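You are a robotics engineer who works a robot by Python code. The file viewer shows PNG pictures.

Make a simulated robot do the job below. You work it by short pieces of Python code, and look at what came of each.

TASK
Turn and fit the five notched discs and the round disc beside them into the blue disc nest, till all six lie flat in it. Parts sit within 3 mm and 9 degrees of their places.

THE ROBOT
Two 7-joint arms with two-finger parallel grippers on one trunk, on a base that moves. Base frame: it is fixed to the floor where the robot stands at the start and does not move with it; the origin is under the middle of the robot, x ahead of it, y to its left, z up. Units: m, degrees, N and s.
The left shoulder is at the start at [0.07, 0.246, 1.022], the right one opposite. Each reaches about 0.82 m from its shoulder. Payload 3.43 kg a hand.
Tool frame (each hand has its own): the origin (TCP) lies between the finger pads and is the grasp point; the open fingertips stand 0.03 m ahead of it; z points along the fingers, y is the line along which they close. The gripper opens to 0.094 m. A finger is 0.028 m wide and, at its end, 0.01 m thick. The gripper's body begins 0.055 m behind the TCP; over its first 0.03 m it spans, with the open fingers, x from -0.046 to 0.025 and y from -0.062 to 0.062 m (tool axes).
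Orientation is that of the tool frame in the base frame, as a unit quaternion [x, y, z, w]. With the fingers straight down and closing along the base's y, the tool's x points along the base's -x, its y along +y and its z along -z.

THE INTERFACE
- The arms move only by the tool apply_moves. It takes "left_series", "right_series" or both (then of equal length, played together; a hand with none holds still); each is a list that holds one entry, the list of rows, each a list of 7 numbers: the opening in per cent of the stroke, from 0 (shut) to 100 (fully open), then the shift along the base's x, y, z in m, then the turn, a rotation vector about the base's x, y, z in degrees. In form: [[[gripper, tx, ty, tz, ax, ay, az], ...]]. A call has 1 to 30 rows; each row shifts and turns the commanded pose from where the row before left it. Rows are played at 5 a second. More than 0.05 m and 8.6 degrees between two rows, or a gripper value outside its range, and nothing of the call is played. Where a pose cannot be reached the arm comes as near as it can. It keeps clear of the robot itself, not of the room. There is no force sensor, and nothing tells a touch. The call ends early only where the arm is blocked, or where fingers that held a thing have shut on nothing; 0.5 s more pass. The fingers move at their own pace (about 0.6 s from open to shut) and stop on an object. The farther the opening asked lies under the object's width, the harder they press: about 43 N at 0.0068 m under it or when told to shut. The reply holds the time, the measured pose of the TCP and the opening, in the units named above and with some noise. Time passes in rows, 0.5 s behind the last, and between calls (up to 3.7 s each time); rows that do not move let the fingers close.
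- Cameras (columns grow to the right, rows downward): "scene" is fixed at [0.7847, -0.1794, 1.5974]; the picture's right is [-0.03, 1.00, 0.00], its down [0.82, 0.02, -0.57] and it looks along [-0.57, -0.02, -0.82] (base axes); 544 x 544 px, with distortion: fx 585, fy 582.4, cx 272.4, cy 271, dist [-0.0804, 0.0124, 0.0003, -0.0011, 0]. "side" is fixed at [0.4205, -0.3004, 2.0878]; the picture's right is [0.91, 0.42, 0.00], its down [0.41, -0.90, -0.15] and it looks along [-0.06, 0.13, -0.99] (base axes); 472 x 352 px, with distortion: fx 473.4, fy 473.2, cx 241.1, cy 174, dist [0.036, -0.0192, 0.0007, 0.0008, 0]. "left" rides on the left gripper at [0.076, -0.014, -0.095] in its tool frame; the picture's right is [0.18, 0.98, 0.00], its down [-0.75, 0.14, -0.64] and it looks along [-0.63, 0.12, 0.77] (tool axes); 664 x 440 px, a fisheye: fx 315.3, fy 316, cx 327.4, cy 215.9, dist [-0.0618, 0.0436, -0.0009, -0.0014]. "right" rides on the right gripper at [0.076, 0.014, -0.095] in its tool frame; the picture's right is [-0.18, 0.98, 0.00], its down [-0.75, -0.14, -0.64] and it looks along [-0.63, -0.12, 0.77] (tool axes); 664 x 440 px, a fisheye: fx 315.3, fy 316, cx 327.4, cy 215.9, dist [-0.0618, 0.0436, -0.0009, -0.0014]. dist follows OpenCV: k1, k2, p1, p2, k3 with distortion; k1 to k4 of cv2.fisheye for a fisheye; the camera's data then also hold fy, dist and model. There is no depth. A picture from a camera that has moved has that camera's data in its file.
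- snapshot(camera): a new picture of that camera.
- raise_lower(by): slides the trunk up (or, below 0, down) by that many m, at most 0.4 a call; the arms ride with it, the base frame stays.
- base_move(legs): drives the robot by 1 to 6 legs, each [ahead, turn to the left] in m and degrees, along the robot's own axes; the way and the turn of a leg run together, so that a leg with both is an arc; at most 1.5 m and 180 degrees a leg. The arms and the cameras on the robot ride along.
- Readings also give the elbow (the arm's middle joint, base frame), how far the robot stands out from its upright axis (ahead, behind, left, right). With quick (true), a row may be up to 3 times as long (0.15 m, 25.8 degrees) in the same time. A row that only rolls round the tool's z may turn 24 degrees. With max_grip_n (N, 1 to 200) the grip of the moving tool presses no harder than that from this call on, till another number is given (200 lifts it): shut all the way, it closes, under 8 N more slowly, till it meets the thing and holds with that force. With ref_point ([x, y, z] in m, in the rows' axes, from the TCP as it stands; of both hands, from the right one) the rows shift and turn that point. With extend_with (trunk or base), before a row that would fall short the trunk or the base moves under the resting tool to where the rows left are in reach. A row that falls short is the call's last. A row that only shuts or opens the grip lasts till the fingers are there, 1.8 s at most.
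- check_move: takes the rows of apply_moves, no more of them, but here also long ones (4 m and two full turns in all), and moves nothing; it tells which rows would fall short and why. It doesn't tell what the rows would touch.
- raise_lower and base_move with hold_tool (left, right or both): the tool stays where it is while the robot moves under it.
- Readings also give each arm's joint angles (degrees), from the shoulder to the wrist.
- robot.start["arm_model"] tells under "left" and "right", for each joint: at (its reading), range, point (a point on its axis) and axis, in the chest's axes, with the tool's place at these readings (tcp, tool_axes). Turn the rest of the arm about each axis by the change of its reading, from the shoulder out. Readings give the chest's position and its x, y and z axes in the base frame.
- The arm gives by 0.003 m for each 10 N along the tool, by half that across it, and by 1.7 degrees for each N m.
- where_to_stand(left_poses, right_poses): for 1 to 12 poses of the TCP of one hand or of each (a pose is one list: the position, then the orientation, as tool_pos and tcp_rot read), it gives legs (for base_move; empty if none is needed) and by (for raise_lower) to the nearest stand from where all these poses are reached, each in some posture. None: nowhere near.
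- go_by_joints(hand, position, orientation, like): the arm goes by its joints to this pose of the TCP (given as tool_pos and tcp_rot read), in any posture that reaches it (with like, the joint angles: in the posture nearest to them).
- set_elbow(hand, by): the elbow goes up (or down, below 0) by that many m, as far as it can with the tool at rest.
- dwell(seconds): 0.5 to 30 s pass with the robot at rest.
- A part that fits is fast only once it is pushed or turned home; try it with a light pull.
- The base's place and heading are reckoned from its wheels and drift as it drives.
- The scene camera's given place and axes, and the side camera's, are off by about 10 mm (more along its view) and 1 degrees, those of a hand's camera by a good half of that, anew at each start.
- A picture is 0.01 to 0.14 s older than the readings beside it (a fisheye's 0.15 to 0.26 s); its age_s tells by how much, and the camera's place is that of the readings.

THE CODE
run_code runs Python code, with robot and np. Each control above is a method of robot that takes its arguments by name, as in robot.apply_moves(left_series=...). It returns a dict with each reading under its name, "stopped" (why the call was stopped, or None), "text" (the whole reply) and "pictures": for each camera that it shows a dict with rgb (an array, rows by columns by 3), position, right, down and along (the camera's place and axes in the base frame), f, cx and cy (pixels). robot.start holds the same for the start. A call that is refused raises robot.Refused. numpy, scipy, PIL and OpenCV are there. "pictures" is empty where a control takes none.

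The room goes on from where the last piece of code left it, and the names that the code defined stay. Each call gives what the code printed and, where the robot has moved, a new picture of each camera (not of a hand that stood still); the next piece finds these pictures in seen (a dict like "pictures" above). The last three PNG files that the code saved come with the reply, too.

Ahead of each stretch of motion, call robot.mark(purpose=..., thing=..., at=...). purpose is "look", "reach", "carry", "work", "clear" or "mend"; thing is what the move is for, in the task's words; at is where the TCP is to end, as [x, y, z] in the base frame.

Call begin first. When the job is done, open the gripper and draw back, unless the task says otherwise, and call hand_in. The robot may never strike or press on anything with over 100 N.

Request:
begin()

```text
The code runs in /workdir/runs/start0.
time: 0.0
left_tool_pos: [0.3572, 0.0357, 1.0805]
left_tcp_rot: [-0.002, 1.0, 0.001, 0.0]
left_finger_gap: 0.0943
left_joint angles: [141.7, 26.6, 78.6, 103.8, 100.0, 113.5, -143.8]
left_elbow: [0.2394, 0.3521, 1.2299]
right_tool_pos: [0.4128, -0.4164, 1.0496]
right_tcp_rot: [0.0, 1.0, 0.0, 0.0]
right_finger_gap: 0.0942
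right_joint angles: [169.6, -8.1, -35.1, 102.0, 39.0, -88.5, -11.5]
right_elbow: [0.1461, -0.222, 1.2991]
trunk travel left (down, up): [-0.602, 0.238]
robot x, y, heading: [-0.0025, 0.0015, 0.2]
stands out: [0.46, 0.272, 0.414, 0.48]
chest position: [-0.0003, 0.0003, 1.0215]
chest axes: [[1.0, 0.0, -0.0001], [0.0, 1.0, 0.0001], [0.0001, -0.0001, 1.0]]
at 0 s; pictures: scene, right, left, side
```

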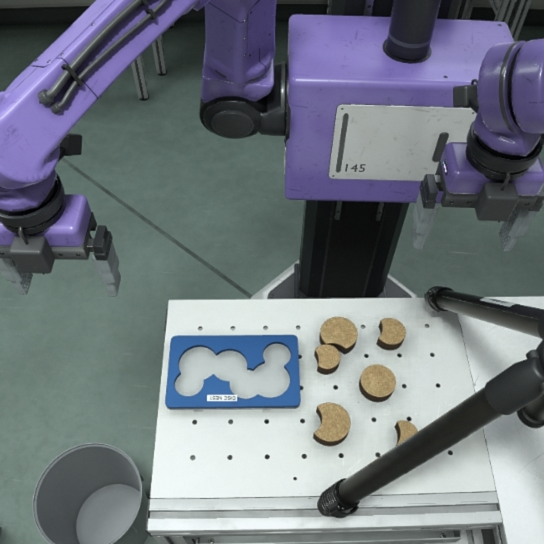

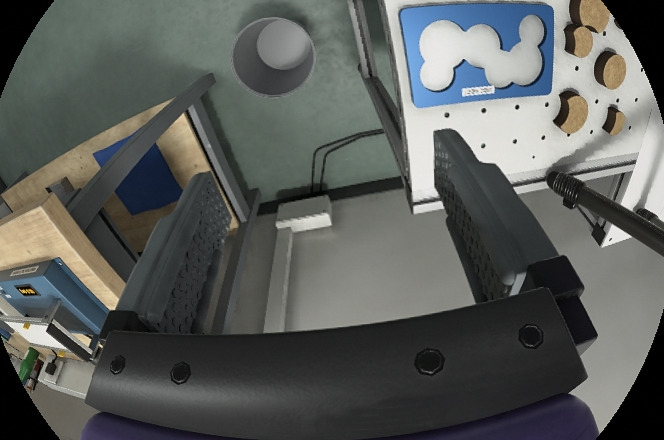

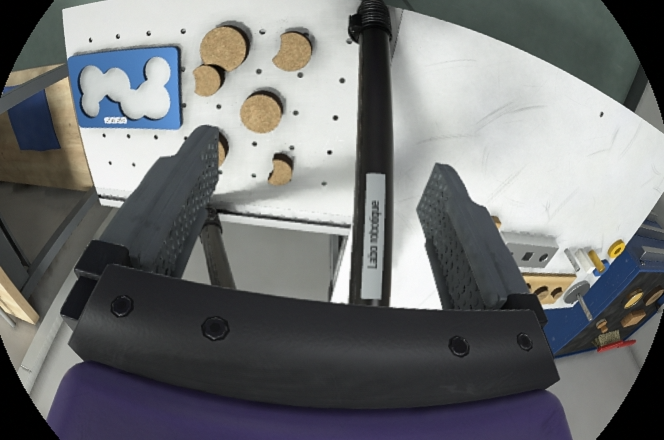

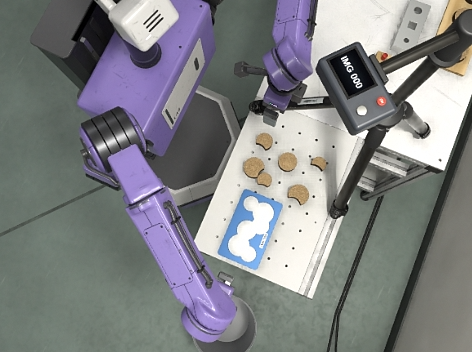

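```python
import cv2, os, json
from PIL import Image
S=robot.start
print(S.keys())
for k,p in S['pictures'].items():
    print(k,{a:(b if a!='rgb' else b.shape) for a,b in p.items()})
print(S['arm_model'])
def crop(p,box,s,name):
    im=Image.fromarray(p['rgb'] if isinstance(p,dict) else p).crop(box)
    im=im.resize((im.width*s,im.height*s),Image.BICUBIC); im.save(name)
P0=S['pictures']
crop(P0['scene'],(150,290,470,490),4,'a.png')
crop(P0['right'],(390,0,664,160),4,'b.png')
crop(P0['left'],(60,0,360,200),4,'c.png')
```

```text
dict_keys(['stopped', 'text', 'time', 'left_tool_pos', 'left_tcp_rot', 'left_finger_gap', 'left_joint angles', 'left_elbow', 'right_tool_pos', 'right_tcp_rot', 'right_finger_gap', 'right_joint angles', 'right_elbow', 'trunk travel left (down, up)', 'robot x, y, heading', 'stands out', 'chest position', 'chest axes', 'pictures', 'arm_model'])
scene {'position': array([ 0.7847, -0.1794,  1.5974]), 'right': array([-0.0281,  0.9996,  0.    ]), 'down': array([ 0.8193,  0.0231, -0.5729]), 'along': array([-0.5726, -0.0161, -0.8197]), 'f': 585.0, 'cx': 272.4, 'cy': 271.0, 'fy': 582.4, 'dist': array([-0.0804,  0.0124,  0.0003, -0.0011,  0.    ]), 'model': 'radial', 'age_s': 0.015, 'rgb': (544, 544, 3)}
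right {'position': array([ 0.3367, -0.4026,  1.1446]), 'right': array([ 0.1853,  0.9827, -0.001 ]), 'down': array([ 0.7531, -0.1414,  0.6425]), 'along': array([ 0.6312, -0.1199, -0.7663]), 'f': 315.3, 'cx': 327.4, 'cy': 215.9, 'fy': 316.0, 'dist': array([-0.0618,  0.0436, -0.0009, -0.0014]), 'model': 'fisheye', 'age_s': 0.158, 'rgb': (440, 664, 3)}
left {'position': array([0.2828, 0.0204, 1.1748]), 'right': array([-1.860e-01,  9.825e-01, -4.000e-04]), 'down': array([0.7523, 0.1427, 0.6432]), 'along': array([ 0.632 ,  0.1193, -0.7658]), 'f': 315.3, 'cx': 327.4, 'cy': 215.9, 'fy': 316.0, 'dist': array([-0.0618,  0.0436, -0.0009, -0.0014]), 'model': 'fisheye', 'age_s': 0.249, 'rgb': (440, 664, 3)}
side {'position': array([ 0.4205, -0.3004,  2.0878]), 'right': array([0.9089, 0.417 , 0.    ]), 'down': array([ 0.4126, -0.8993, -0.1451]), 'along': array([-0.0605,  0.1319, -0.9894]), 'f': 473.4, 'cx': 241.1, 'cy': 174.0, 'fy': 473.2, 'dist': array([ 0.036 , -0.0192,  0.0007,  0.0008,  0.    ]), 'model': 'radial', 'age_s': 0.016, 'rgb': (352, 472, 3)}
{'left': {'at': [141.73, 26.64, 78.56, 103.78, 100.0, 113.45, -143.76], 'range': [[-66.0, 170.0], [-23.0, 147.0], [-147.0, 147.0], [2.0, 144.0], [-164.0, 164.0], [-164.0, 164.0], [-172.0, 172.0]], 'point': [[0.0699, 0.1771, 0.0001], [0.0699, 0.2463, 0.0001], [0.118, 0.2853, 0.061], [0.2429, 0.3502, 0.2098], [0.2922, 0.2544, 0.2368], [0.3567, 0.0366, 0.2479], [0.3568, 0.0366, 0.1929]], 'axis': [[0.0, -1.0, 0.0001], [-0.7851, 0.0, 0.6193], [-0.5536, -0.4484, -0.7018], [0.7145, 0.1772, -0.6769], [-0.2837, 0.9577, -0.0487], [0.5109, 0.6991, 0.5003], [-0.0006, 0.0003, 1.0]], 'slides': [False, False, False, False, False, False, False], 'tcp': [0.3568, 0.0365, 0.0579], 'tool_axes': [[-1.0, -0.001, -0.0006], [-0.001, 1.0, -0.0003], [0.0006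, -0.0003, -1.0]]}, 'right': {'at': [169.6, -8.08, -35.08, 102.0, 39.01, -88.54, -11.48], 'range': [[-66.0, 170.0], [-23.0, 147.0], [-147.0, 147.0], [2.0, 144.0], [-164.0, 164.0], [-164.0, 164.0], [-172.0, 172.0]], 'point': [[0.0699, -0.177, 0.0001], [0.0699, -0.2462, 0.0001], [0.0854, -0.234, 0.0847], [0.1459, -0.2224, 0.28], [0.238, -0.2845, 0.2791], [0.4118, -0.4177, 0.2179], [0.4119, -0.4177, 0.1629]], 'axis': [[0.0, -1.0, 0.0001], [0.9836, 0.0, -0.1804], [0.1786, 0.1407, 0.9738], [0.5445, 0.8102, -0.2169], [0.7645, -0.5858, -0.2691], [-0.1721, -0.8487, -0.5001], [0.0002, -0.0002, -1.0]], 'slides': [False, False, False, False, False, False, False], 'tcp': [0.4119, -0.4178, 0.0279], 'tool_axes': [[-1.0, -0.0001, -0.0002], [-0.0001, 1.0, -0.0002], [0.0002, -0.0002, -1.0]]}}
at 0 s; pictures: a.png, b.png, c.png
```

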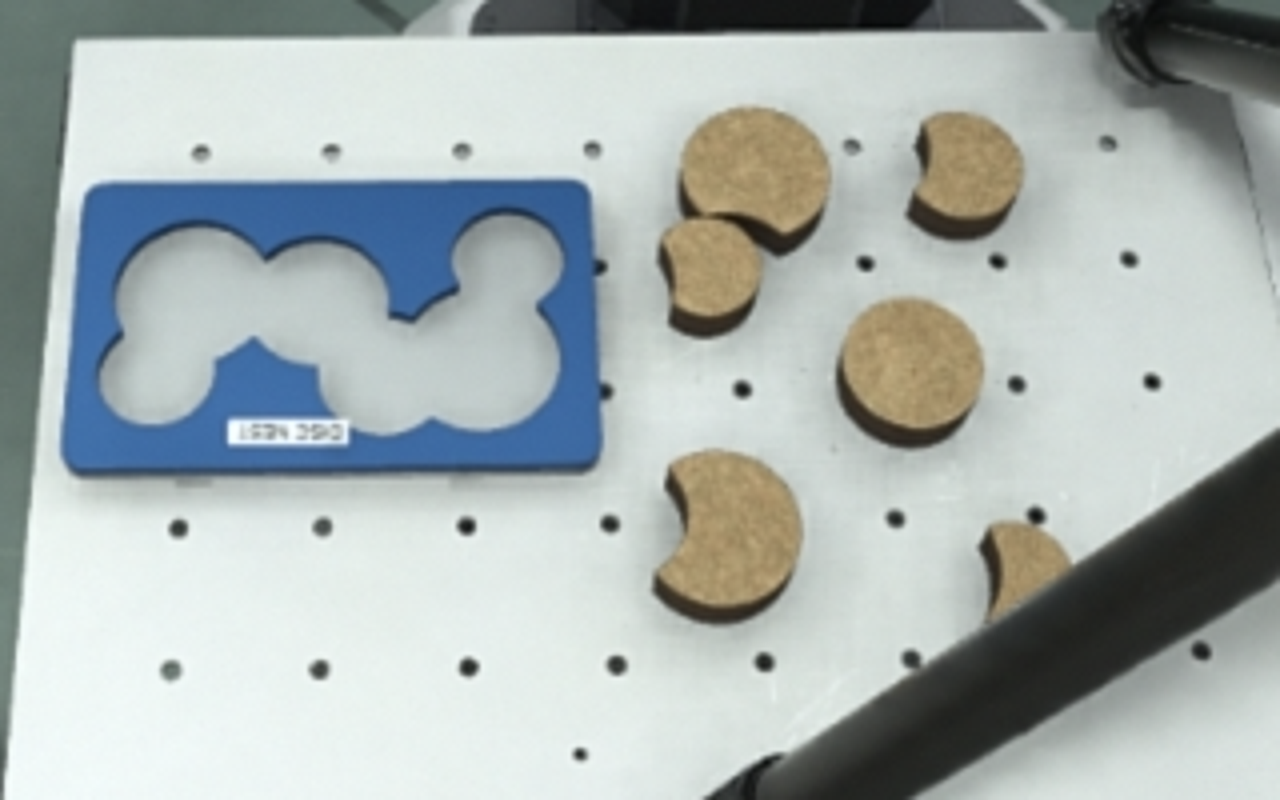

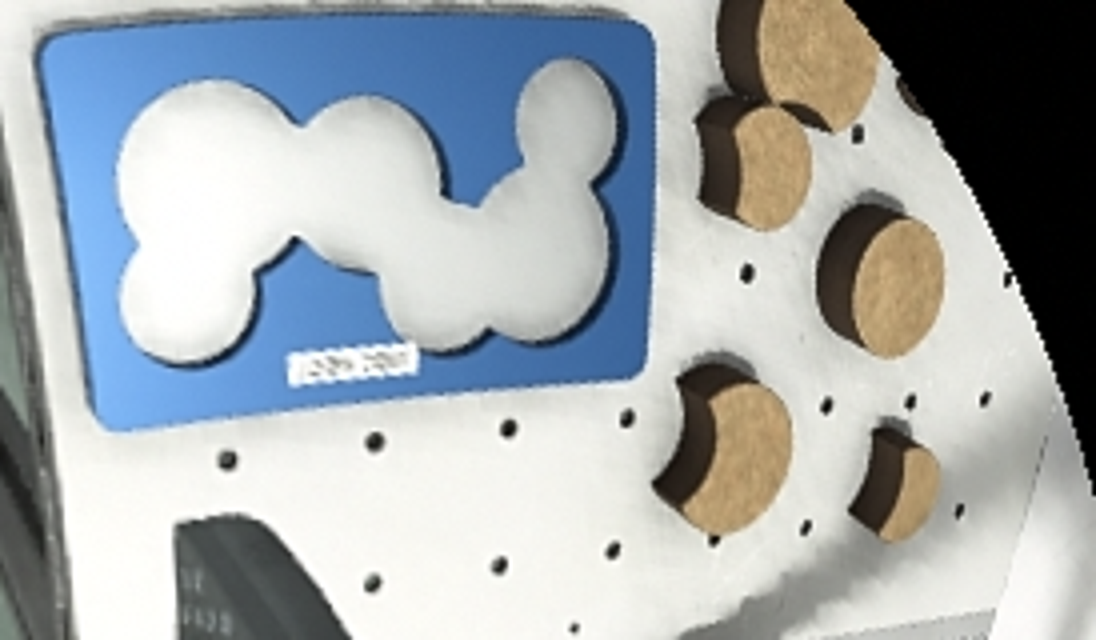

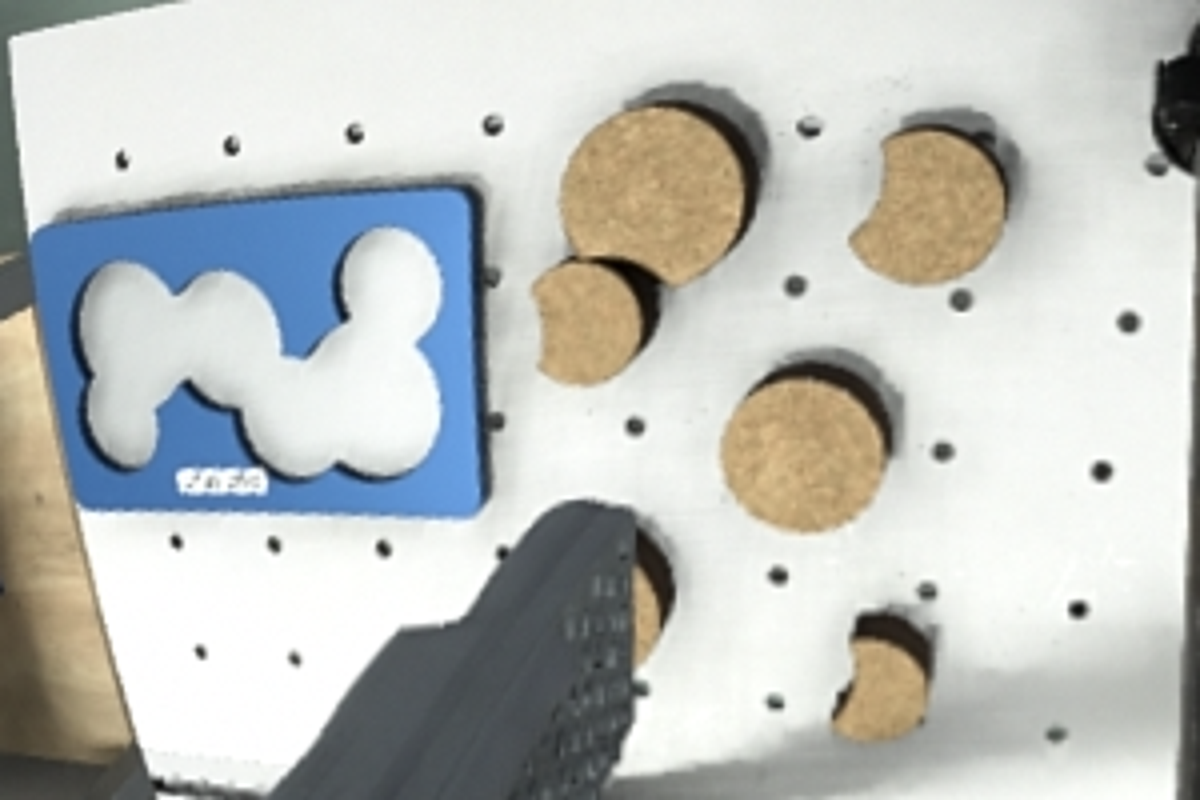

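```python
from scipy.spatial.transform import Rotation as Rot
from scipy.optimize import least_squares
def snap(cam,n=6):
    ims=[];ps=[]
    for i in range(n):
        r=robot.snapshot(camera=cam); p=r['pictures'][cam]; ims.append(p['rgb'].astype(np.float32)); ps.append(p)
    q=dict(ps[-1]); q['rgbf']=np.mean(ims,0); q['rgb']=np.clip(q['rgbf']+.5,0,255).astype(np.uint8)
    for k in ['position','right','down','along']: q[k]=np.mean([p[k] for p in ps],0)
    q['pstd']=np.std([p['position'] for p in ps],0)
    return q,r
A0={}
for c in ['scene','side','left','right']:
    A0[c],r=snap(c,8); print(c,A0[c]['position'],A0[c]['pstd'])
print(r['text'])
crop(A0['side'],(180,90,360,300),5,'a.png')
crop(A0['scene'],(140,270,544,544),3,'b.png')
```

```text
scene [ 0.7847 -0.1794  1.5974] [0.00000000e+00 0.00000000e+00 2.22044605e-16]
side [ 0.4205 -0.3004  2.0878] [5.55111512e-17 0.00000000e+00 0.00000000e+00]
left [0.2828 0.0204 1.1748] [0. 0. 0.]
right [ 0.3367 -0.4026  1.1446] [0.00000000e+00 0.00000000e+00 2.22044605e-16]
taken
at 0 s; pictures: a.png, b.png
```

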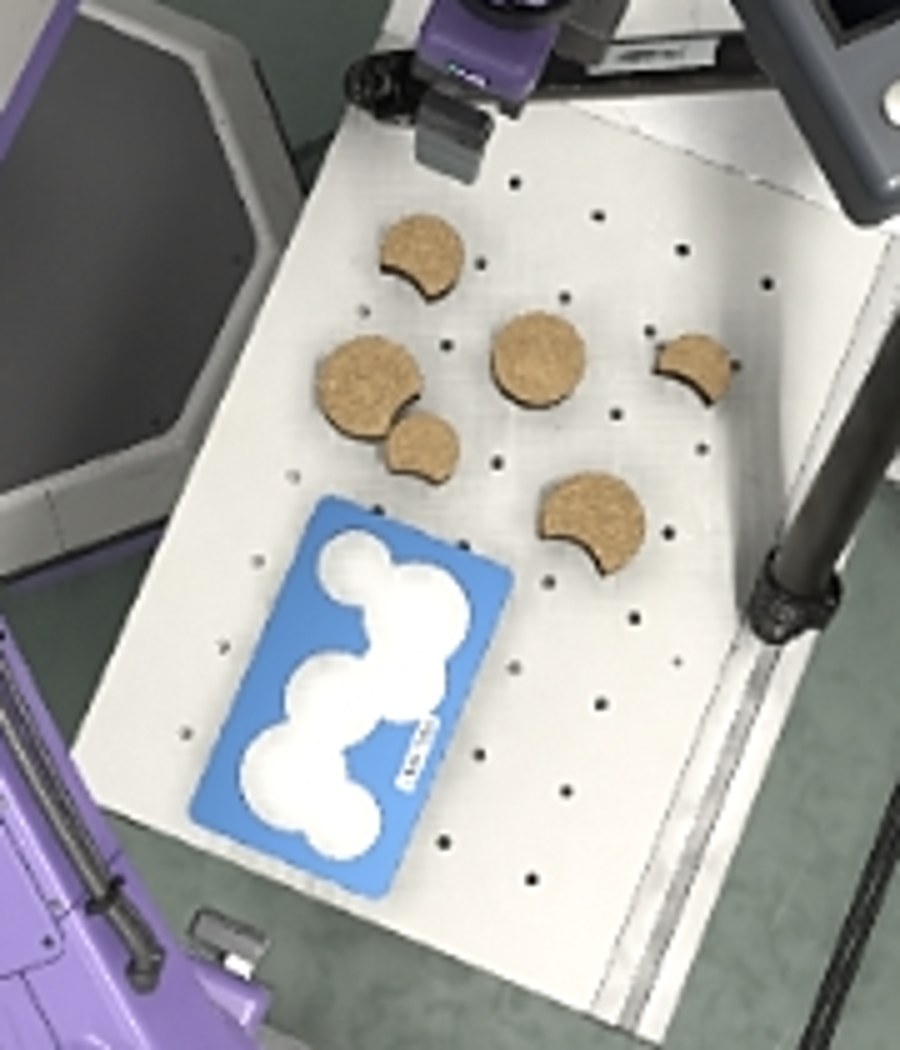

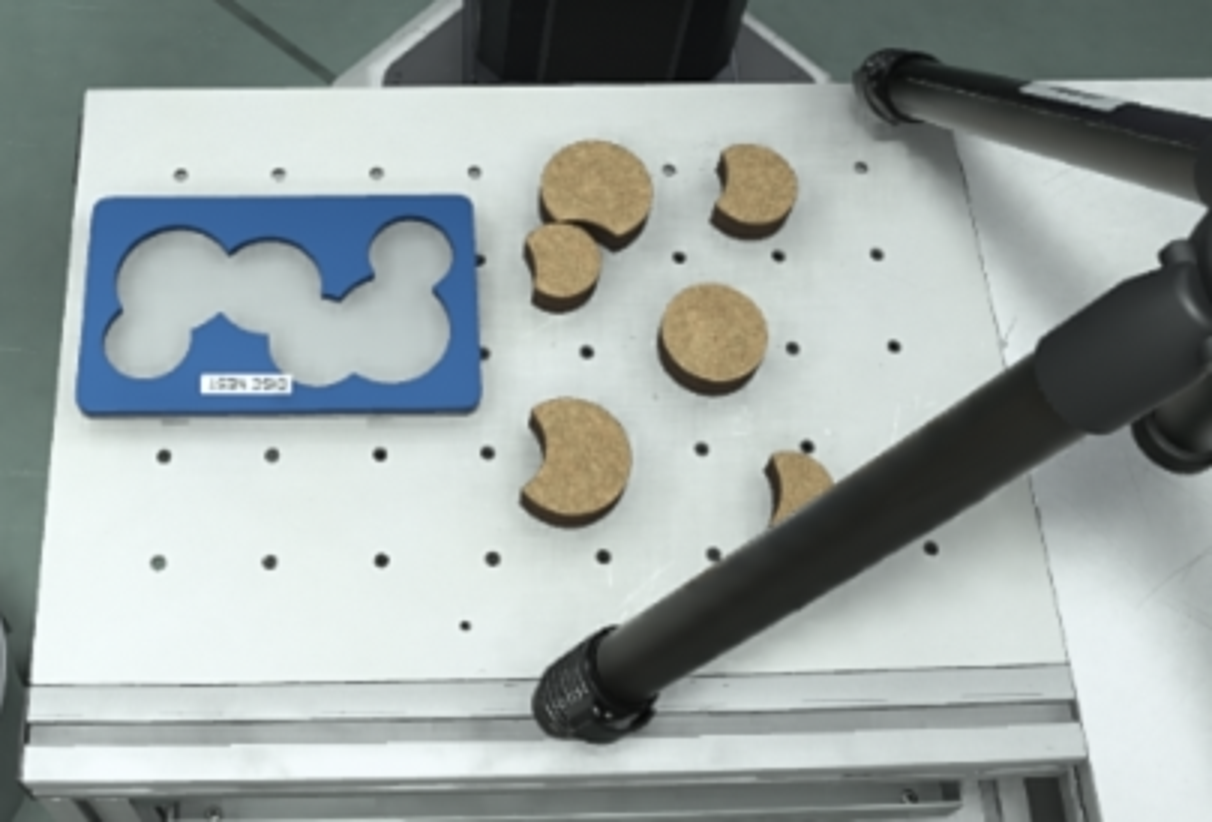

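```python
def camR(p):
    R=np.array([p['right'],p['down'],p['along']],float).T
    u,s,vt=np.linalg.svd(R); return u@vt
def proj_c(p,Xc):
    x=Xc[:,0]/Xc[:,2]; y=Xc[:,1]/Xc[:,2]; d=p['dist']
    if p['model']=='fisheye':
        rr=np.hypot(Xc[:,0],Xc[:,1])+1e-12; th=np.arctan2(rr,Xc[:,2]); t2=th*th
        td=th*(1+d[0]*t2+d[1]*t2**2+d[2]*t2**3+d[3]*t2**4)
        u=td*Xc[:,0]/rr; v=td*Xc[:,1]/rr
    else:
        r2=x*x+y*y; k=1+d[0]*r2+d[1]*r2**2+d[4]*r2**3
        u=x*k+2*d[2]*x*y+d[3]*(r2+2*x*x); v=y*k+d[2]*(r2+2*y*y)+2*d[3]*x*y
    return np.c_[p['f']*u+p['cx'],p['fy']*v+p['cy']]
def proj(p,X):
    X=np.atleast_2d(X).astype(float)
    R=p['R'] if 'R' in p else camR(p); C=p['C'] if 'C' in p else p['position']
    return proj_c(p,(X-C)@R)
def rays_c(p,uv):
    uv=np.atleast_2d(uv).astype(float)
    K=np.array([[p['f'],0,p['cx']],[0,p['fy'],p['cy']],[0,0,1]])
    if p['model']=='fisheye':
        u=(uv[:,0]-p['cx'])/p['f']; v=(uv[:,1]-p['cy'])/p['fy']; td=np.hypot(u,v)+1e-12; th=td.copy(); d=p['dist']
        for i in range(20):
            t2=th*th
            f=th*(1+d[0]*t2+d[1]*t2**2+d[2]*t2**3+d[3]*t2**4)-td
            th-=f/(1+3*d[0]*t2+5*d[1]*t2**2+7*d[2]*t2**3+9*d[3]*t2**4)
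        return np.c_[np.sin(th)*u/td,np.sin(th)*v/td,np.cos(th)]
    n=cv2.undistortPointsIter(uv[:,None,:],K,np.array(p['dist']),None,None,(3,50,1e-9))[:,0] if hasattr(cv2,'undistortPointsIter') else cv2.undistortPoints(uv[:,None,:],K,np.array(p['dist']))[:,0]
    r=np.c_[n,np.ones(len(n))]; return r/np.linalg.norm(r,axis=1)[:,None]
def rays(p,uv):
    R=p['R'] if 'R' in p else camR(p); C=p['C'] if 'C' in p else p['position']
    return np.array(C),rays_c(p,uv)@R.T
def onz(p,uv,z):
    C,d=rays(p,uv); return C+d*((z-C[2])/d[:,2])[:,None]
def tri(obs):
    A=np.zeros((3,3));b=np.zeros(3);L=[]
    for p,uv in obs:
        C,d=rays(p,uv); d=d[0]; M=np.eye(3)-np.outer(d,d); A+=M; b+=M@C; L.append((C,M))
    X=np.linalg.solve(A,b); return X,[round(float(np.linalg.norm(M@(X-C))),4) for C,M in L]
def un(uv,o,s): return (np.array(uv,float)+.5)/s-.5+np.array(o)
hs={'scene':{(0,0):(201,153),(0,1):(331,152),(0,2):(462,151),(0,3):(593,149),(0,5):(852,146),(0,7):(1107,143),(1,5):(866,263),(1,6):(997,261),(1,7):(1129,259),(2,4):(742,388),(2,6):(1017,384),(2,7):(1152,381),(3,0):(178,528),(3,1):(322,526),(3,2):(466,525),(3,3):(609,523),(3,5):(895,518),(4,0):(170,670),(4,1):(320,669),(4,2):(468,667),(4,3):(617,665),(4,4):(764,662),(4,7):(1201,651)},
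'left':{(0,0):(122,160),(0,1):(232,146),(0,2):(354,133),(0,3):(492,125),(0,5):(809,127),(1,5):(795,286),(1,6):(960,300),(1,7):(1128,322),(2,4):(635,426),(2,6):(943,451),(2,7):(1102,470),(3,0):(177,541),(3,1):(274,544),(3,2):(383,548),(3,5):(778,575),(3,6):(927,591),(3,7):(1078,609),(4,0):(201,652),(4,1):(294,658),(4,5):(775,701),(4,7):(1056,734)},
'right':{(3,0):(228,460),(3,1):(374,441),(3,2):(509,428),(3,3):(627,418),(3,5):(826,405),(3,6):(910,402),(3,7):(985,399),(2,4):(747,272),(4,1):(373,582),(4,2):(499,565),(4,3):(612,550),(4,5):(806,527),(4,7):(959,511),(1,5):(858,133)},
'side':{(0,0):(186,734),(0,1):(223,648),(0,2):(258,561),(0,3):(293,476),(0,5):(363,312),(1,5):(446,345),(1,6):(481,263),(1,7):(515,182),(2,4):(497,463),(2,6):(564,297),(2,7):(598,215),(3,0):(444,842),(3,1):(479,754),(3,2):(514,667),(3,3):(548,581),(3,5):(616,414),(3,7):(682,249),(4,0):(532,879),(4,1):(566,791),(4,2):(601,704),(4,3):(634,618),(4,4):(668,533),(4,5):(702,448),(4,7):(767,283)}}
off={'scene':((150,290),4),'left':((60,0),4),'right':((390,0),4),'side':((180,90),5)}
H={c:{k:un(v,*off[c]) for k,v in hs[c].items()} for c in hs}
for k in [(3,0),(3,2),(2,4),(3,5),(4,7),(1,5)]:
    for pair in [('scene','side'),('left','right'),('scene','left'),('scene','right')]:
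        print(k,pair,*tri([(A0[c],H[c][k]) for c in pair]))
```

```text
(3, 0) ('scene', 'side') [ 0.50016029 -0.30023668  0.81821676] [0.0048, 0.0048]
(3, 0) ('left', 'right') [ 0.487318   -0.28705948  0.80974305] [0.0018, 0.0018]
(3, 0) ('scene', 'left') [ 0.49363515 -0.29678441  0.801057  ] [0.0018, 0.0018]
(3, 0) ('scene', 'right') [ 0.4904236  -0.29194228  0.80561808] [0.0067, 0.0067]
(3, 2) ('scene', 'side') [ 0.49686211 -0.2008258   0.82133936] [0.0048, 0.0048]
(3, 2) ('left', 'right') [ 0.48218494 -0.18778289  0.81161961] [0.0022, 0.0022]
(3, 2) ('scene', 'left') [ 0.48944137 -0.19517273  0.80204799] [0.0016, 0.0016]
(3, 2) ('scene', 'right') [ 0.48548266 -0.19139561  0.80659775] [0.0067, 0.0067]
(2, 4) ('scene', 'side') [ 0.44466135 -0.10486836  0.82537066] [0.005, 0.005]
(2, 4) ('left', 'right') [ 0.42814568 -0.0910706   0.81179841] [0.003, 0.003]
(2, 4) ('scene', 'left') [ 0.43450595 -0.09579317  0.80219337] [0.0019, 0.0019]
(2, 4) ('scene', 'right') [ 0.43021855 -0.09393448  0.80704006] [0.0063, 0.0063]
(3, 5) ('scene', 'side') [ 0.49228427 -0.05393396  0.82682959] [0.0051, 0.0051]
(3, 5) ('left', 'right') [ 0.47546448 -0.04006997  0.81223015] [0.0028, 0.0028]
(3, 5) ('scene', 'left') [ 0.48312085 -0.04314725  0.80286793] [0.0017, 0.0017]
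(3, 5) ('scene', 'right') [ 0.47846571 -0.04108627  0.80586282] [0.0062, 0.0062]
(4, 7) ('scene', 'side') [0.53807991 0.04486947 0.83082875] [0.0049, 0.0049]
(4, 7) ('left', 'right') [0.52030762 0.06015909 0.81348786] [0.0031, 0.0031]
(4, 7) ('scene', 'left') [0.52960041 0.0598437  0.8041658 ] [0.0018, 0.0018]
(4, 7) ('scene', 'right') [0.52445516 0.06197009 0.80522354] [0.0062, 0.0062]
(1, 5) ('scene', 'side') [ 0.39361959 -0.05756674  0.82498775] [0.0048, 0.0048]
(1, 5) ('left', 'right') [ 0.37664468 -0.04385605  0.81220982] [0.0034, 0.0034]
(1, 5) ('scene', 'left') [ 0.38209424 -0.04718178  0.80198572] [0.0019, 0.0019]
(1, 5) ('scene', 'right') [ 0.37808983 -0.04629038  0.80758224] [0.0062, 0.0062]
at 0 s; pictures: none, as the robot has not moved
```

```python
from scipy import ndimage as ndi
def gray(p):
    im=p['rgbf'] if 'rgbf' in p else p['rgb'].astype(np.float32); return im.mean(2)
def refine_hole(g,uv,rad):
    uv=np.array(uv,float)
    for it in range(3):
        R=int(np.ceil(rad*1.9+2)); x0,y0=int(round(uv[0])),int(round(uv[1]))
        if x0-R<0 or y0-R<0 or x0+R>=g.shape[1] or y0+R>=g.shape[0]: return None
        w=g[y0-R:y0+R+1,x0-R:x0+R+1]; yy,xx=np.mgrid[y0-R:y0+R+1,x0-R:x0+R+1]
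        r=np.hypot(xx-uv[0],yy-uv[1]); ri=rad*1.3+1.2
        ring=(r>ri)&(r<R); 
        bg=np.median(w[ring]); 
        if np.std(w[ring])>0.09*bg: return None
        d=np.clip((bg-w)/bg-0.06,0,0.35)*(r<=ri)
        if d.max()<0.12: return None
        uv=np.array([(d*xx).sum(),(d*yy).sum()])/d.sum()
    return uv
views=[]  # dict(cam,p,holes)
for c in H:
    g=gray(A0[c]); hh={}
    for k,uv in H[c].items():
        u=refine_hole(g,uv,{'scene':2.3,'side':1.4,'left':2.6,'right':2.4}[c])
        if u is not None and np.linalg.norm(u-uv)<1.2: hh[k]=u
    views.append(dict(cam=c,p=A0[c],holes=hh)); print(c,len(hh),len(H[c]))
CAMS=['scene','side','left','right']
def corrected(p,d,e=None):
    q=dict(p); R=camR(p)
    q['C']=p['position']+R@d[:3]; q['R']=R@Rot.from_rotvec(d[3:]).as_matrix()
    if e is not None:
        q['C']=q['C']+e[:3]; q['R']=Rot.from_rotvec(e[3:]).as_matrix()@q['R']
    return q
def gridpts(g,ks):
    ks=np.array(ks,float); c,s=np.cos(g[3]),np.sin(g[3]); a=(ks[:,0]-2)*g[4]; b=(ks[:,1]-3.5)*g[5]
    return np.c_[g[0]+c*a-s*b,g[1]+s*a+c*b,np.full(len(ks),g[2])]
def BA(pitch_sd=0.001,verbose=True,esd=(0.0004,0.1)):
    global G,DC,EV
    hv=[i for i,v in enumerate(views) if v['cam'] in('left','right')]
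    def unpack(x):
        return x[:6],{c:x[6+6*i:12+6*i] for i,c in enumerate(CAMS)},{k:x[30+6*i:36+6*i] for i,k in enumerate(hv)}
    def res(x,rep=False):
        g,D,E=unpack(x); out=[]
        for i,v in enumerate(views):
            ks=list(v['holes']); q=corrected(v['p'],D[v['cam']],E.get(i))
            if rep: v['q']=q
            if not ks: continue
            r=(proj(q,gridpts(g,ks))-np.array([v['holes'][k] for k in ks]))
            if rep and verbose: print(i,v['cam'],len(ks),'rms px',np.sqrt((r**2).mean()).round(2), '' if i not in E else (np.round(E[i][:3]*1000,2),np.degrees(E[i][3:]).round(2)))
            r=r.ravel()/v.get('sd',0.25)
            out.append(np.sign(r)*np.sqrt(2*4*(np.sqrt(1+r*r/4)-1)))
        for c in CAMS:
            f=1 if c in('scene','side') else 0.55
            out.append(D[c][:3]/(np.array([.006,.006,.010])*f)); out.append(D[c][3:]/np.radians(0.6*f))
        for k in E: out.append(E[k][:3]/esd[0]); out.append(E[k][3:]/np.radians(esd[1]))
        out.append([(g[4]-.05)/pitch_sd,(g[5]-.05)/pitch_sd])
        return np.concatenate(out)
    x0=np.r_[0.43,-0.115,0.81,0.03,.05,.05,np.zeros(24+6*len(hv))]
    s=least_squares(res,x0,x_scale=0.01)
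    G,DC,EV=unpack(s.x); res(s.x,True)
    sd=np.sqrt(np.diag(np.linalg.inv(s.jac.T@s.jac)))
    if verbose:
        print('grid',G.round(5),'sd',sd[:6].round(5))
        for i,c in enumerate(CAMS): print(c,(DC[c][:3]*1000).round(1),np.degrees(DC[c][3:]).round(2),'sd',(sd[6+6*i:9+6*i]*1000).round(1),np.degrees(sd[9+6*i:12+6*i]).round(2))
BA(0.002)
BA(0.00001)
```

```text
scene 22 23
left 19 21
right 11 14
side 22 24
0 scene 22 rms px 0.07 
1 left 19 rms px 0.1 (array([0.01, 0.02, 0.01]), array([-0.01,  0.04,  0.01]))
2 right 11 rms px 0.07 (array([ 0.03, -0.03, -0.01]), array([ 0.02, -0.  , -0.01]))
3 side 22 rms px 0.12 
grid [ 0.43233 -0.1167   0.80693  0.04225  0.04995  0.05001] sd [0.00287 0.00228 0.00444 0.00354 0.00035 0.00035]
scene [-3.5 -4.9 10.5] [-0.19  0.67 -0.23] sd [3.  4.  4.5] [0.19 0.16 0.18]
side [-0.1 -4.8 -1.2] [ 0.63 -0.31 -0.34] sd [5.3 5.2 6.5] [0.24 0.25 0.21]
left [1.5 1.2 0. ] [ 0.47  0.03 -0.15] sd [2.7 2.5 3.4] [0.15 0.17 0.18]
right [-1.4  1.   6. ] [0.03 0.04 0.23] sd [2.6 2.4 3.5] [0.22 0.21 0.18]
0 scene 22 rms px 0.07 
1 left 19 rms px 0.11 (array([0.01, 0.02, 0.01]), array([-0.01,  0.04,  0.01]))
2 right 11 rms px 0.07 (array([ 0.03, -0.03, -0.01]), array([ 0.02, -0.  , -0.02]))
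3 side 22 rms px 0.13 
grid [ 0.43225 -0.11677  0.80713  0.04213  0.05     0.05   ] sd [2.74e-03 2.21e-03 2.93e-03 3.54e-03 1.00e-05 1.00e-05]
scene [-3.3 -3.6 10. ] [-0.09  0.65 -0.23] sd [3.  3.6 2.5] [0.16 0.16 0.18]
side [ 0.1 -5.4 -1.8] [ 0.61 -0.32 -0.33] sd [5.2 5.1 3.2] [0.24 0.25 0.21]
left [ 1.3  1.  -0.4] [ 0.42  0.05 -0.14] sd [2.3 2.4 3.3] [0.14 0.17 0.18]
right [-1.4  1.   5.6] [0.01 0.02 0.23] sd [2.2 2.4 3.4] [0.21 0.21 0.18]
at 0 s; pictures: none, as the robot has not moved
```

```python
def rect(q,z,x0,x1,y0,y1,res=0.00025):
    xs=np.arange(x0,x1,res); ys=np.arange(y0,y1,res); X,Y=np.meshgrid(xs,ys,indexing='ij')
    uv=proj(q,np.c_[X.ravel(),Y.ravel(),np.full(X.size,z)]).astype(np.float32).reshape(*X.shape,2)
    im=q['rgbf'] if 'rgbf' in q else q['rgb'].astype(np.float32)
    return cv2.remap(im,uv[...,0],uv[...,1],cv2.INTER_CUBIC)
def sv(im,n): Image.fromarray(np.clip(im,0,255).astype(np.uint8)).save(n)
Q={v['cam']:v['q'] for v in views}
# heights by triangulation
print('round top',tri([(Q['scene'],un((912,363),*off['scene'])),(Q['left'],un((804,455),*off['left'])),(Q['right'],un((898,287),*off['right'])),(Q['side'],un((539,358),*off['side']))]))
print('nest cusp',tri([(Q['scene'],un((254,337),*off['scene'])),(Q['left'],un((186,380),*off['left'])),(Q['right'],un((297,237),*off['right'])),(Q['side'],un((343,750),*off['side']))]))
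ims=[rect(Q[c],0.827,0.30,0.55,-0.32,0.06,0.0005) for c in CAMS]
sv(np.vstack([np.hstack(ims[:2]),np.hstack(ims[2:])]),'a.png')
```

```text
round top (array([ 0.4275308 , -0.03252332,  0.82507548]), [0.0004, 0.0004, 0.0005, 0.0004])
nest cusp (array([ 0.41984737, -0.26821918,  0.8139439 ]), [0.0007, 0.0006, 0.0001, 0.0006])
at 0 s; pictures: a.png
```

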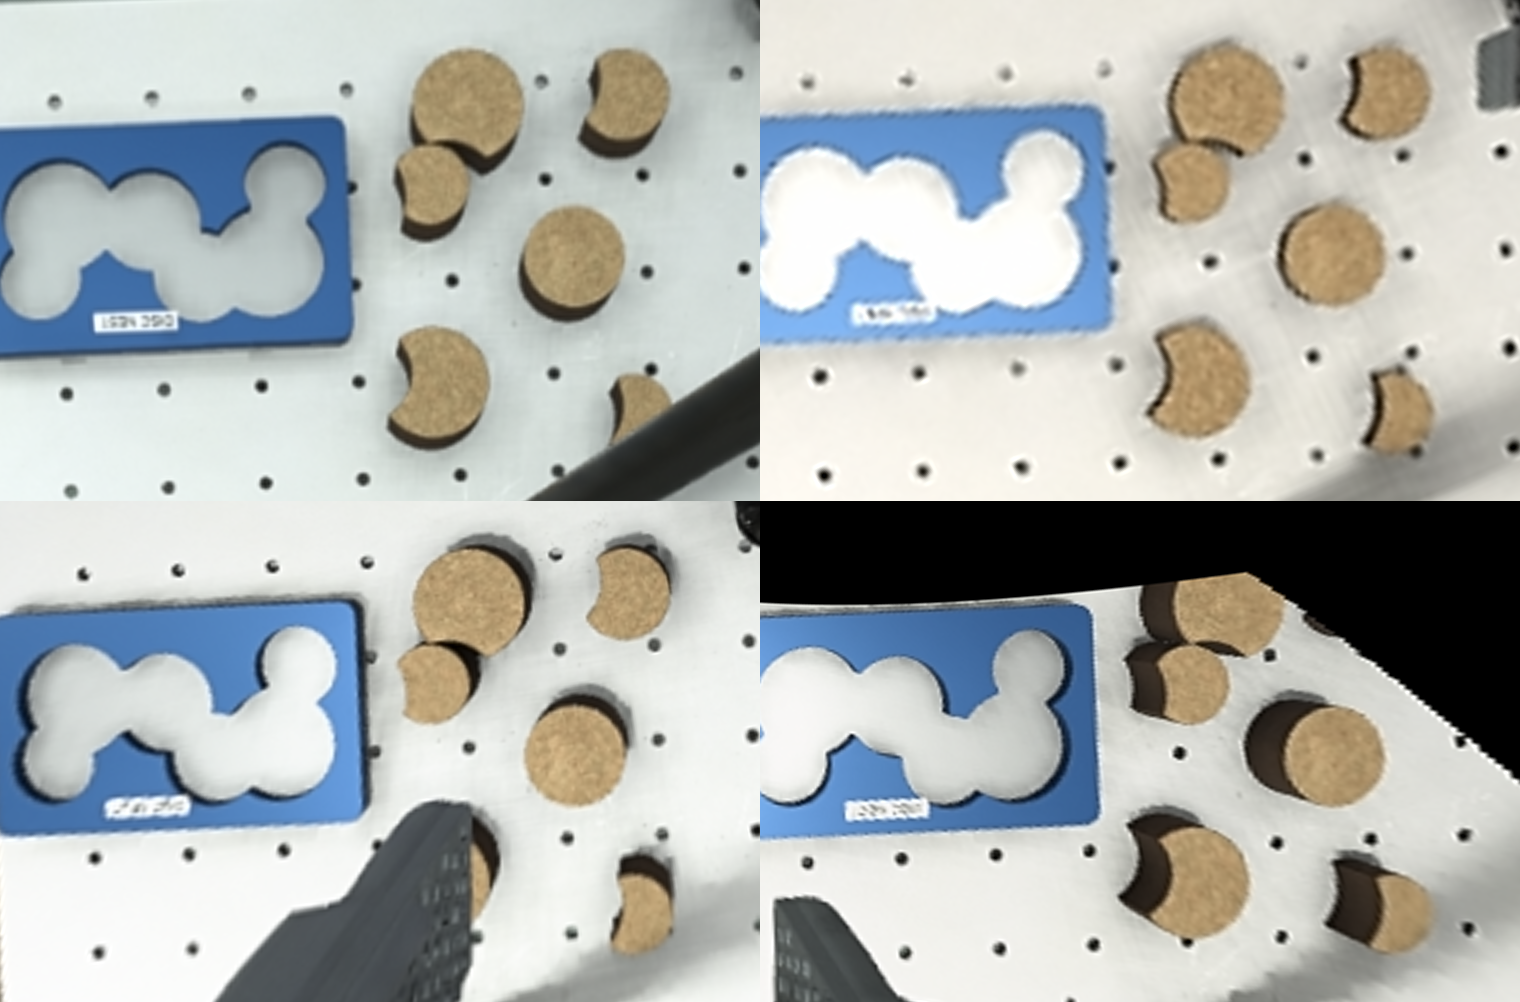

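```python
def samp(im,uv):
    uv=uv.astype(np.float32); sh=uv.shape[:-1]; u=uv.reshape(-1,2)
    return np.stack([ndi.map_coordinates(im[...,c],[u[:,1],u[:,0]],order=3,mode='nearest') for c in range(3)],-1).reshape(*sh,3)
def img(q): return q['rgbf'] if 'rgbf' in q else q['rgb'].astype(np.float32)
def is_cork(c): return (c[...,0]>95)&(c[...,0]>1.25*c[...,2])&(c[...,1]>1.1*c[...,2])
def is_blue(c): return (c[...,2]>90)&(c[...,2]>1.5*c[...,0])
def edges(q,P,N,test,w=0.003,mincon=25):
    # P edge pts, N normals pointing out of the material; first crossing from the material's colour
    im=img(q); uv0=proj(q,P); 
    T=np.c_[-N[:,1],N[:,0],0*N[:,0]]
    dn=(proj(q,P+N*1e-4)-uv0)/1e-4; dt=(proj(q,P+T*1e-4)-uv0)/1e-4
    pxm=np.abs(dn[:,0]*dt[:,1]-dn[:,1]*dt[:,0])/np.linalg.norm(dt,axis=1)  # px per m across edge
    n=81; tt=np.linspace(-1,1,n); W=w+3.0/pxm
    X=P[:,None,:]+N[:,None,:]*(tt[None,:]*W[:,None])[...,None]
    uv=proj(q,X.reshape(-1,3)).reshape(len(P),n,2); C=samp(im,uv)
    out=[];idx=[]
    for i in range(len(P)):
        if uv[i,:,0].min()<1 or uv[i,:,1].min()<1 or uv[i,:,0].max()>im.shape[1]-2 or uv[i,:,1].max()>im.shape[0]-2: continue
        step=W[i]*2/(n-1)*pxm[i]; k=max(1,int(round(1.6/step)))
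        L=C[i]@np.array([.3,.59,.11]); gr=np.abs(np.gradient(L))/step
        if not test(C[i,:k].mean(0)): continue
        for j in range(k,n-k):
            if gr[j]>=gr[j-1] and gr[j]>gr[j+1] and gr[j]>mincon*0.6 and abs(L[j+max(1,k//2)]-L[j-k])>mincon*0.8:
                if not test(C[i,j-k]): break
                if test(C[i,min(n-1,j+k+k//2)]) and abs(L[min(n-1,j+k+k//2)]-L[j-k])<mincon*1.3: continue
                den=gr[j-1]-2*gr[j]+gr[j+1]; dj=0.5*(gr[j-1]-gr[j+1])/den if den<0 else 0
                out.append(uv[i,j]+dj*(uv[i,j+1]-uv[i,j])); idx.append(i); break
    return np.array(out).reshape(-1,2),np.array(idx,int)
def disc_pts(d,z,n=72,m=0.002):
    # d: cx,cy,r,phi,dist,rn
    a=np.linspace(0,2*np.pi,n,endpoint=False); U=np.c_[np.cos(a),np.sin(a)]
    P=d[:2]+d[2]*U; N=U.copy(); lab=np.zeros(n,int)
    if len(d)>3:
        c2=d[:2]+d[4]*np.array([np.cos(d[3]),np.sin(d[3])])
        k=np.linalg.norm(P-c2,axis=1)>d[5]+m
        a=np.linspace(0,2*np.pi,n*2,endpoint=False); U2=np.c_[np.cos(a),np.sin(a)]
        P2=c2+d[5]*U2; k2=np.linalg.norm(P2-d[:2],axis=1)<d[2]-m
        P=np.r_[P[k],P2[k2]]; N=np.r_[U[k],-U2[k2]]; lab=np.r_[np.zeros(k.sum(),int),np.ones(k2.sum(),int)]
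    return np.c_[P,np.full(len(P),z)],np.c_[N,np.zeros(len(P))],lab
def pxscale(q,X):
    return q['f']/np.linalg.norm(q['C']-X)
def fit_disc(d,z,qs,fitz=True,fix=None,ws=(0.003,0.002,0.001),verbose=True):
    d=np.array(d,float)
    for w in ws:
        P,N,lab=disc_pts(d,z); obs=[]
        for q in qs:
            uv,ix=edges(q,P,N,is_cork,w)
            if len(ix)>3: obs.append((q,rays(q,uv),lab[ix],pxscale(q,P[0])))
        free=[i for i in range(len(d)) if not(fix and i in fix)]
        def res(x):
            e=d.copy(); e[free]=x[:-1]; zz=x[-1] if fitz else z; o=[]
            for q,(C,D),l,s in obs:
                X=(C+D*((zz-C[2])/D[:,2])[:,None])[:,:2]
                r=np.linalg.norm(X-e[:2],axis=1)-e[2]
                if len(e)>3:
                    c2=e[:2]+e[4]*np.array([np.cos(e[3]),np.sin(e[3])]); r=np.where(l==1,e[5]-np.linalg.norm(X-c2,axis=1),r)
                o.append(r*s)
            o.append([(x[-1]-z)*1]); return np.concatenate(o)
        s=least_squares(res,np.r_[d[free],z],loss='cauchy',f_scale=0.3,x_scale=0.01)
        d[free]=s.x[:-1]; z=s.x[-1] if fitz else z
    if verbose: print('  n',[len(o[2]) for o in obs],'mad px',np.median(np.abs(s.fun)).round(2),'xy r',(d[:3]*1000).round(1),'z',round(z*1000,1),'' if len(d)==3 else ('phi %.1f dist %.1f rn %.1f inner %.1f'%(np.degrees(d[3]),d[4]*1000,d[5]*1000,(d[4]-d[5])*1000)))
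    return d,z
def rp(u,v): return [0.30+v*0.0005,-0.32+u*0.0005]
rad=np.radians
D0={'A':rp(468,104)+[.0275,rad(-17),.038,.020],'B':rp(432,184)+[.019,rad(-80),.042,.027],'C':rp(627,93)+[.022,rad(-97),.038,.024],'R':rp(575,256)+[.025],'E':rp(434,382)+[.028,rad(-97),.036,.024],'F':rp(636,413)+[.020,rad(-97),.035,.027]}
D={}
for k in D0:
    print(k); D[k],zz=fit_disc(D0[k],0.826,list(Q.values()))
```

```text
A
  n [79, 78, 50, 73] mad px 0.22 xy r [351.6 -85.8  27.8] z 827.0 phi -13.7 dist 47.8 rn 28.4 inner 19.4
B
  n [57, 68, 68, 62] mad px 0.17 xy r [ 391.8 -105.3   19.9] z 827.1 phi -81.3 dist 46.8 rn 34.6 inner 12.3
C
  n [77, 77, 75] mad px 0.14 xy r [346.7  -8.   22.9] z 826.9 phi -100.6 dist 39.2 rn 26.5 inner 12.7
R
  n [72, 72, 72, 72] mad px 0.19 xy r [427.7 -32.7  25.2] z 826.7 
E
  n [86, 16, 93, 93] mad px 0.14 xy r [ 490.7 -103.1   27.8] z 827.1 phi -97.4 dist 34.8 rn 23.5 inner 11.3
F
  n [43, 52, 56, 62] mad px 0.15 xy r [506.1  -3.2  19.4] z 827.2 phi -95.8 dist 32.8 rn 27.3 inner 5.5
at 0 s; pictures: none, as the robot has not moved
```

```python
ini=[((156,378),57),((196,298),80),((320,300),70),((387,372),68),((479,358),81),((508,258),55)]
NC=[]
for uv,r in ini:
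    c=onz(Q['scene'],un(uv,*off['scene']),0.814)[0]; e=onz(Q['scene'],un((uv[0]+r,uv[1]),*off['scene']),0.814)[0]
    NC.append([c[0],c[1],np.linalg.norm(e-c)])
NC=np.array(NC)
def nest_pts(NC,z,n=72,m=0.002):
    a=np.linspace(0,2*np.pi,n,endpoint=False); U=np.c_[np.cos(a),np.sin(a)];P=[];N=[];L=[]
    for i,c in enumerate(NC):
        p=c[:2]+c[2]*U; k=np.ones(n,bool)
        for j,o in enumerate(NC):
            if j!=i: k&=np.linalg.norm(p-o[:2],axis=1)>o[2]+m
        P.append(p[k]);N.append(-U[k]);L+= [i]*k.sum()
    P=np.vstack(P);N=np.vstack(N)
    return np.c_[P,np.full(len(P),z)],np.c_[N,np.zeros(len(P))],np.array(L)
def fit_nest(NC,z,qs,ws=(0.003,0.002,0.001),fitz=True):
    NC=NC.copy()
    for w in ws:
        P,N,lab=nest_pts(NC,z); obs=[]
        for q in qs:
            uv,ix=edges(q,P,N,is_blue,w,mincon=20)
            if len(ix)>3: obs.append((q,rays(q,uv),lab[ix],pxscale(q,P[0])))
        def res(x):
            c=x[:-1].reshape(6,3);o=[]; zz=x[-1] if fitz else z
            for q,(C,Dd),l,s in obs:
                X=(C+Dd*((zz-C[2])/Dd[:,2])[:,None])[:,:2]
                o.append((np.linalg.norm(X-c[l,:2],axis=1)-c[l,2])*s)
            o.append((x-np.r_[NC.ravel(),z])*1)
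            return np.concatenate(o)
        s=least_squares(res,np.r_[NC.ravel(),z],loss='cauchy',f_scale=0.3,x_scale=.01)
        NC=s.x[:-1].reshape(6,3); z=s.x[-1] if fitz else z
    print([len(o[2]) for o in obs],np.median(np.abs(s.fun)).round(2),'z',z); print((NC*1000).round(1))
    for i in range(5):
        v=NC[i+1,:2]-NC[i,:2]; dd=np.linalg.norm(v); print(i,i+1,'dist %.1f ang %.1f  inner(i) %.1f inner(i+1) %.1f'%(dd*1000,np.degrees(np.arctan2(v[1],v[0])),(dd-NC[i+1,2])*1000,(dd-NC[i,2])*1000))
    return NC,z
NC,ZN=fit_nest(NC,0.814,list(Q.values()))
def overlay(q,z,box,pts,res=0.00025):
    im=np.clip(rect(q,z,*box,res),0,255).astype(np.uint8).copy()
    for p in pts: cv2.circle(im,(int(round((p[1]-box[2])/res)),int(round((p[0]-box[0])/res))),1,(255,0,0),-1)
    return im
box=(0.35,0.49,-0.35,-0.14)
ims=[overlay(Q[c],ZN,box,nest_pts(NC,ZN)[0],0.0003) for c in CAMS]
sv(np.vstack([np.hstack(ims[:2]),np.hstack(ims[2:])]),'a.png')
box=(0.31,0.54,-0.14,0.04)
ims=[overlay(Q[c],0.8255,box,np.vstack([disc_pts(D[k],0)[0] for k in D]),0.0003) for c in CAMS]
sv(np.vstack([np.hstack(ims[:2]),np.hstack(ims[2:])]),'b.png')
```

```text
[250, 249, 250, 246] 0.15 z 0.8178412448097205
[[ 435.  -301.9   20.7]
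 [ 402.6 -291.5   28.7]
 [ 404.7 -246.3   26. ]
 [ 432.9 -220.4   23.8]
 [ 425.4 -186.5   28.7]
 [ 385.4 -177.5   20.6]]
0 1 dist 34.0 ang 162.1  inner(i) 5.3 inner(i+1) 13.3
1 2 dist 45.2 ang 87.3  inner(i) 19.1 inner(i+1) 16.5
2 3 dist 38.3 ang 42.6  inner(i) 14.6 inner(i+1) 12.3
3 4 dist 34.7 ang 102.5  inner(i) 6.0 inner(i+1) 11.0
4 5 dist 41.0 ang 167.4  inner(i) 20.4 inner(i+1) 12.3
at 0 s; pictures: a.png, b.png
```

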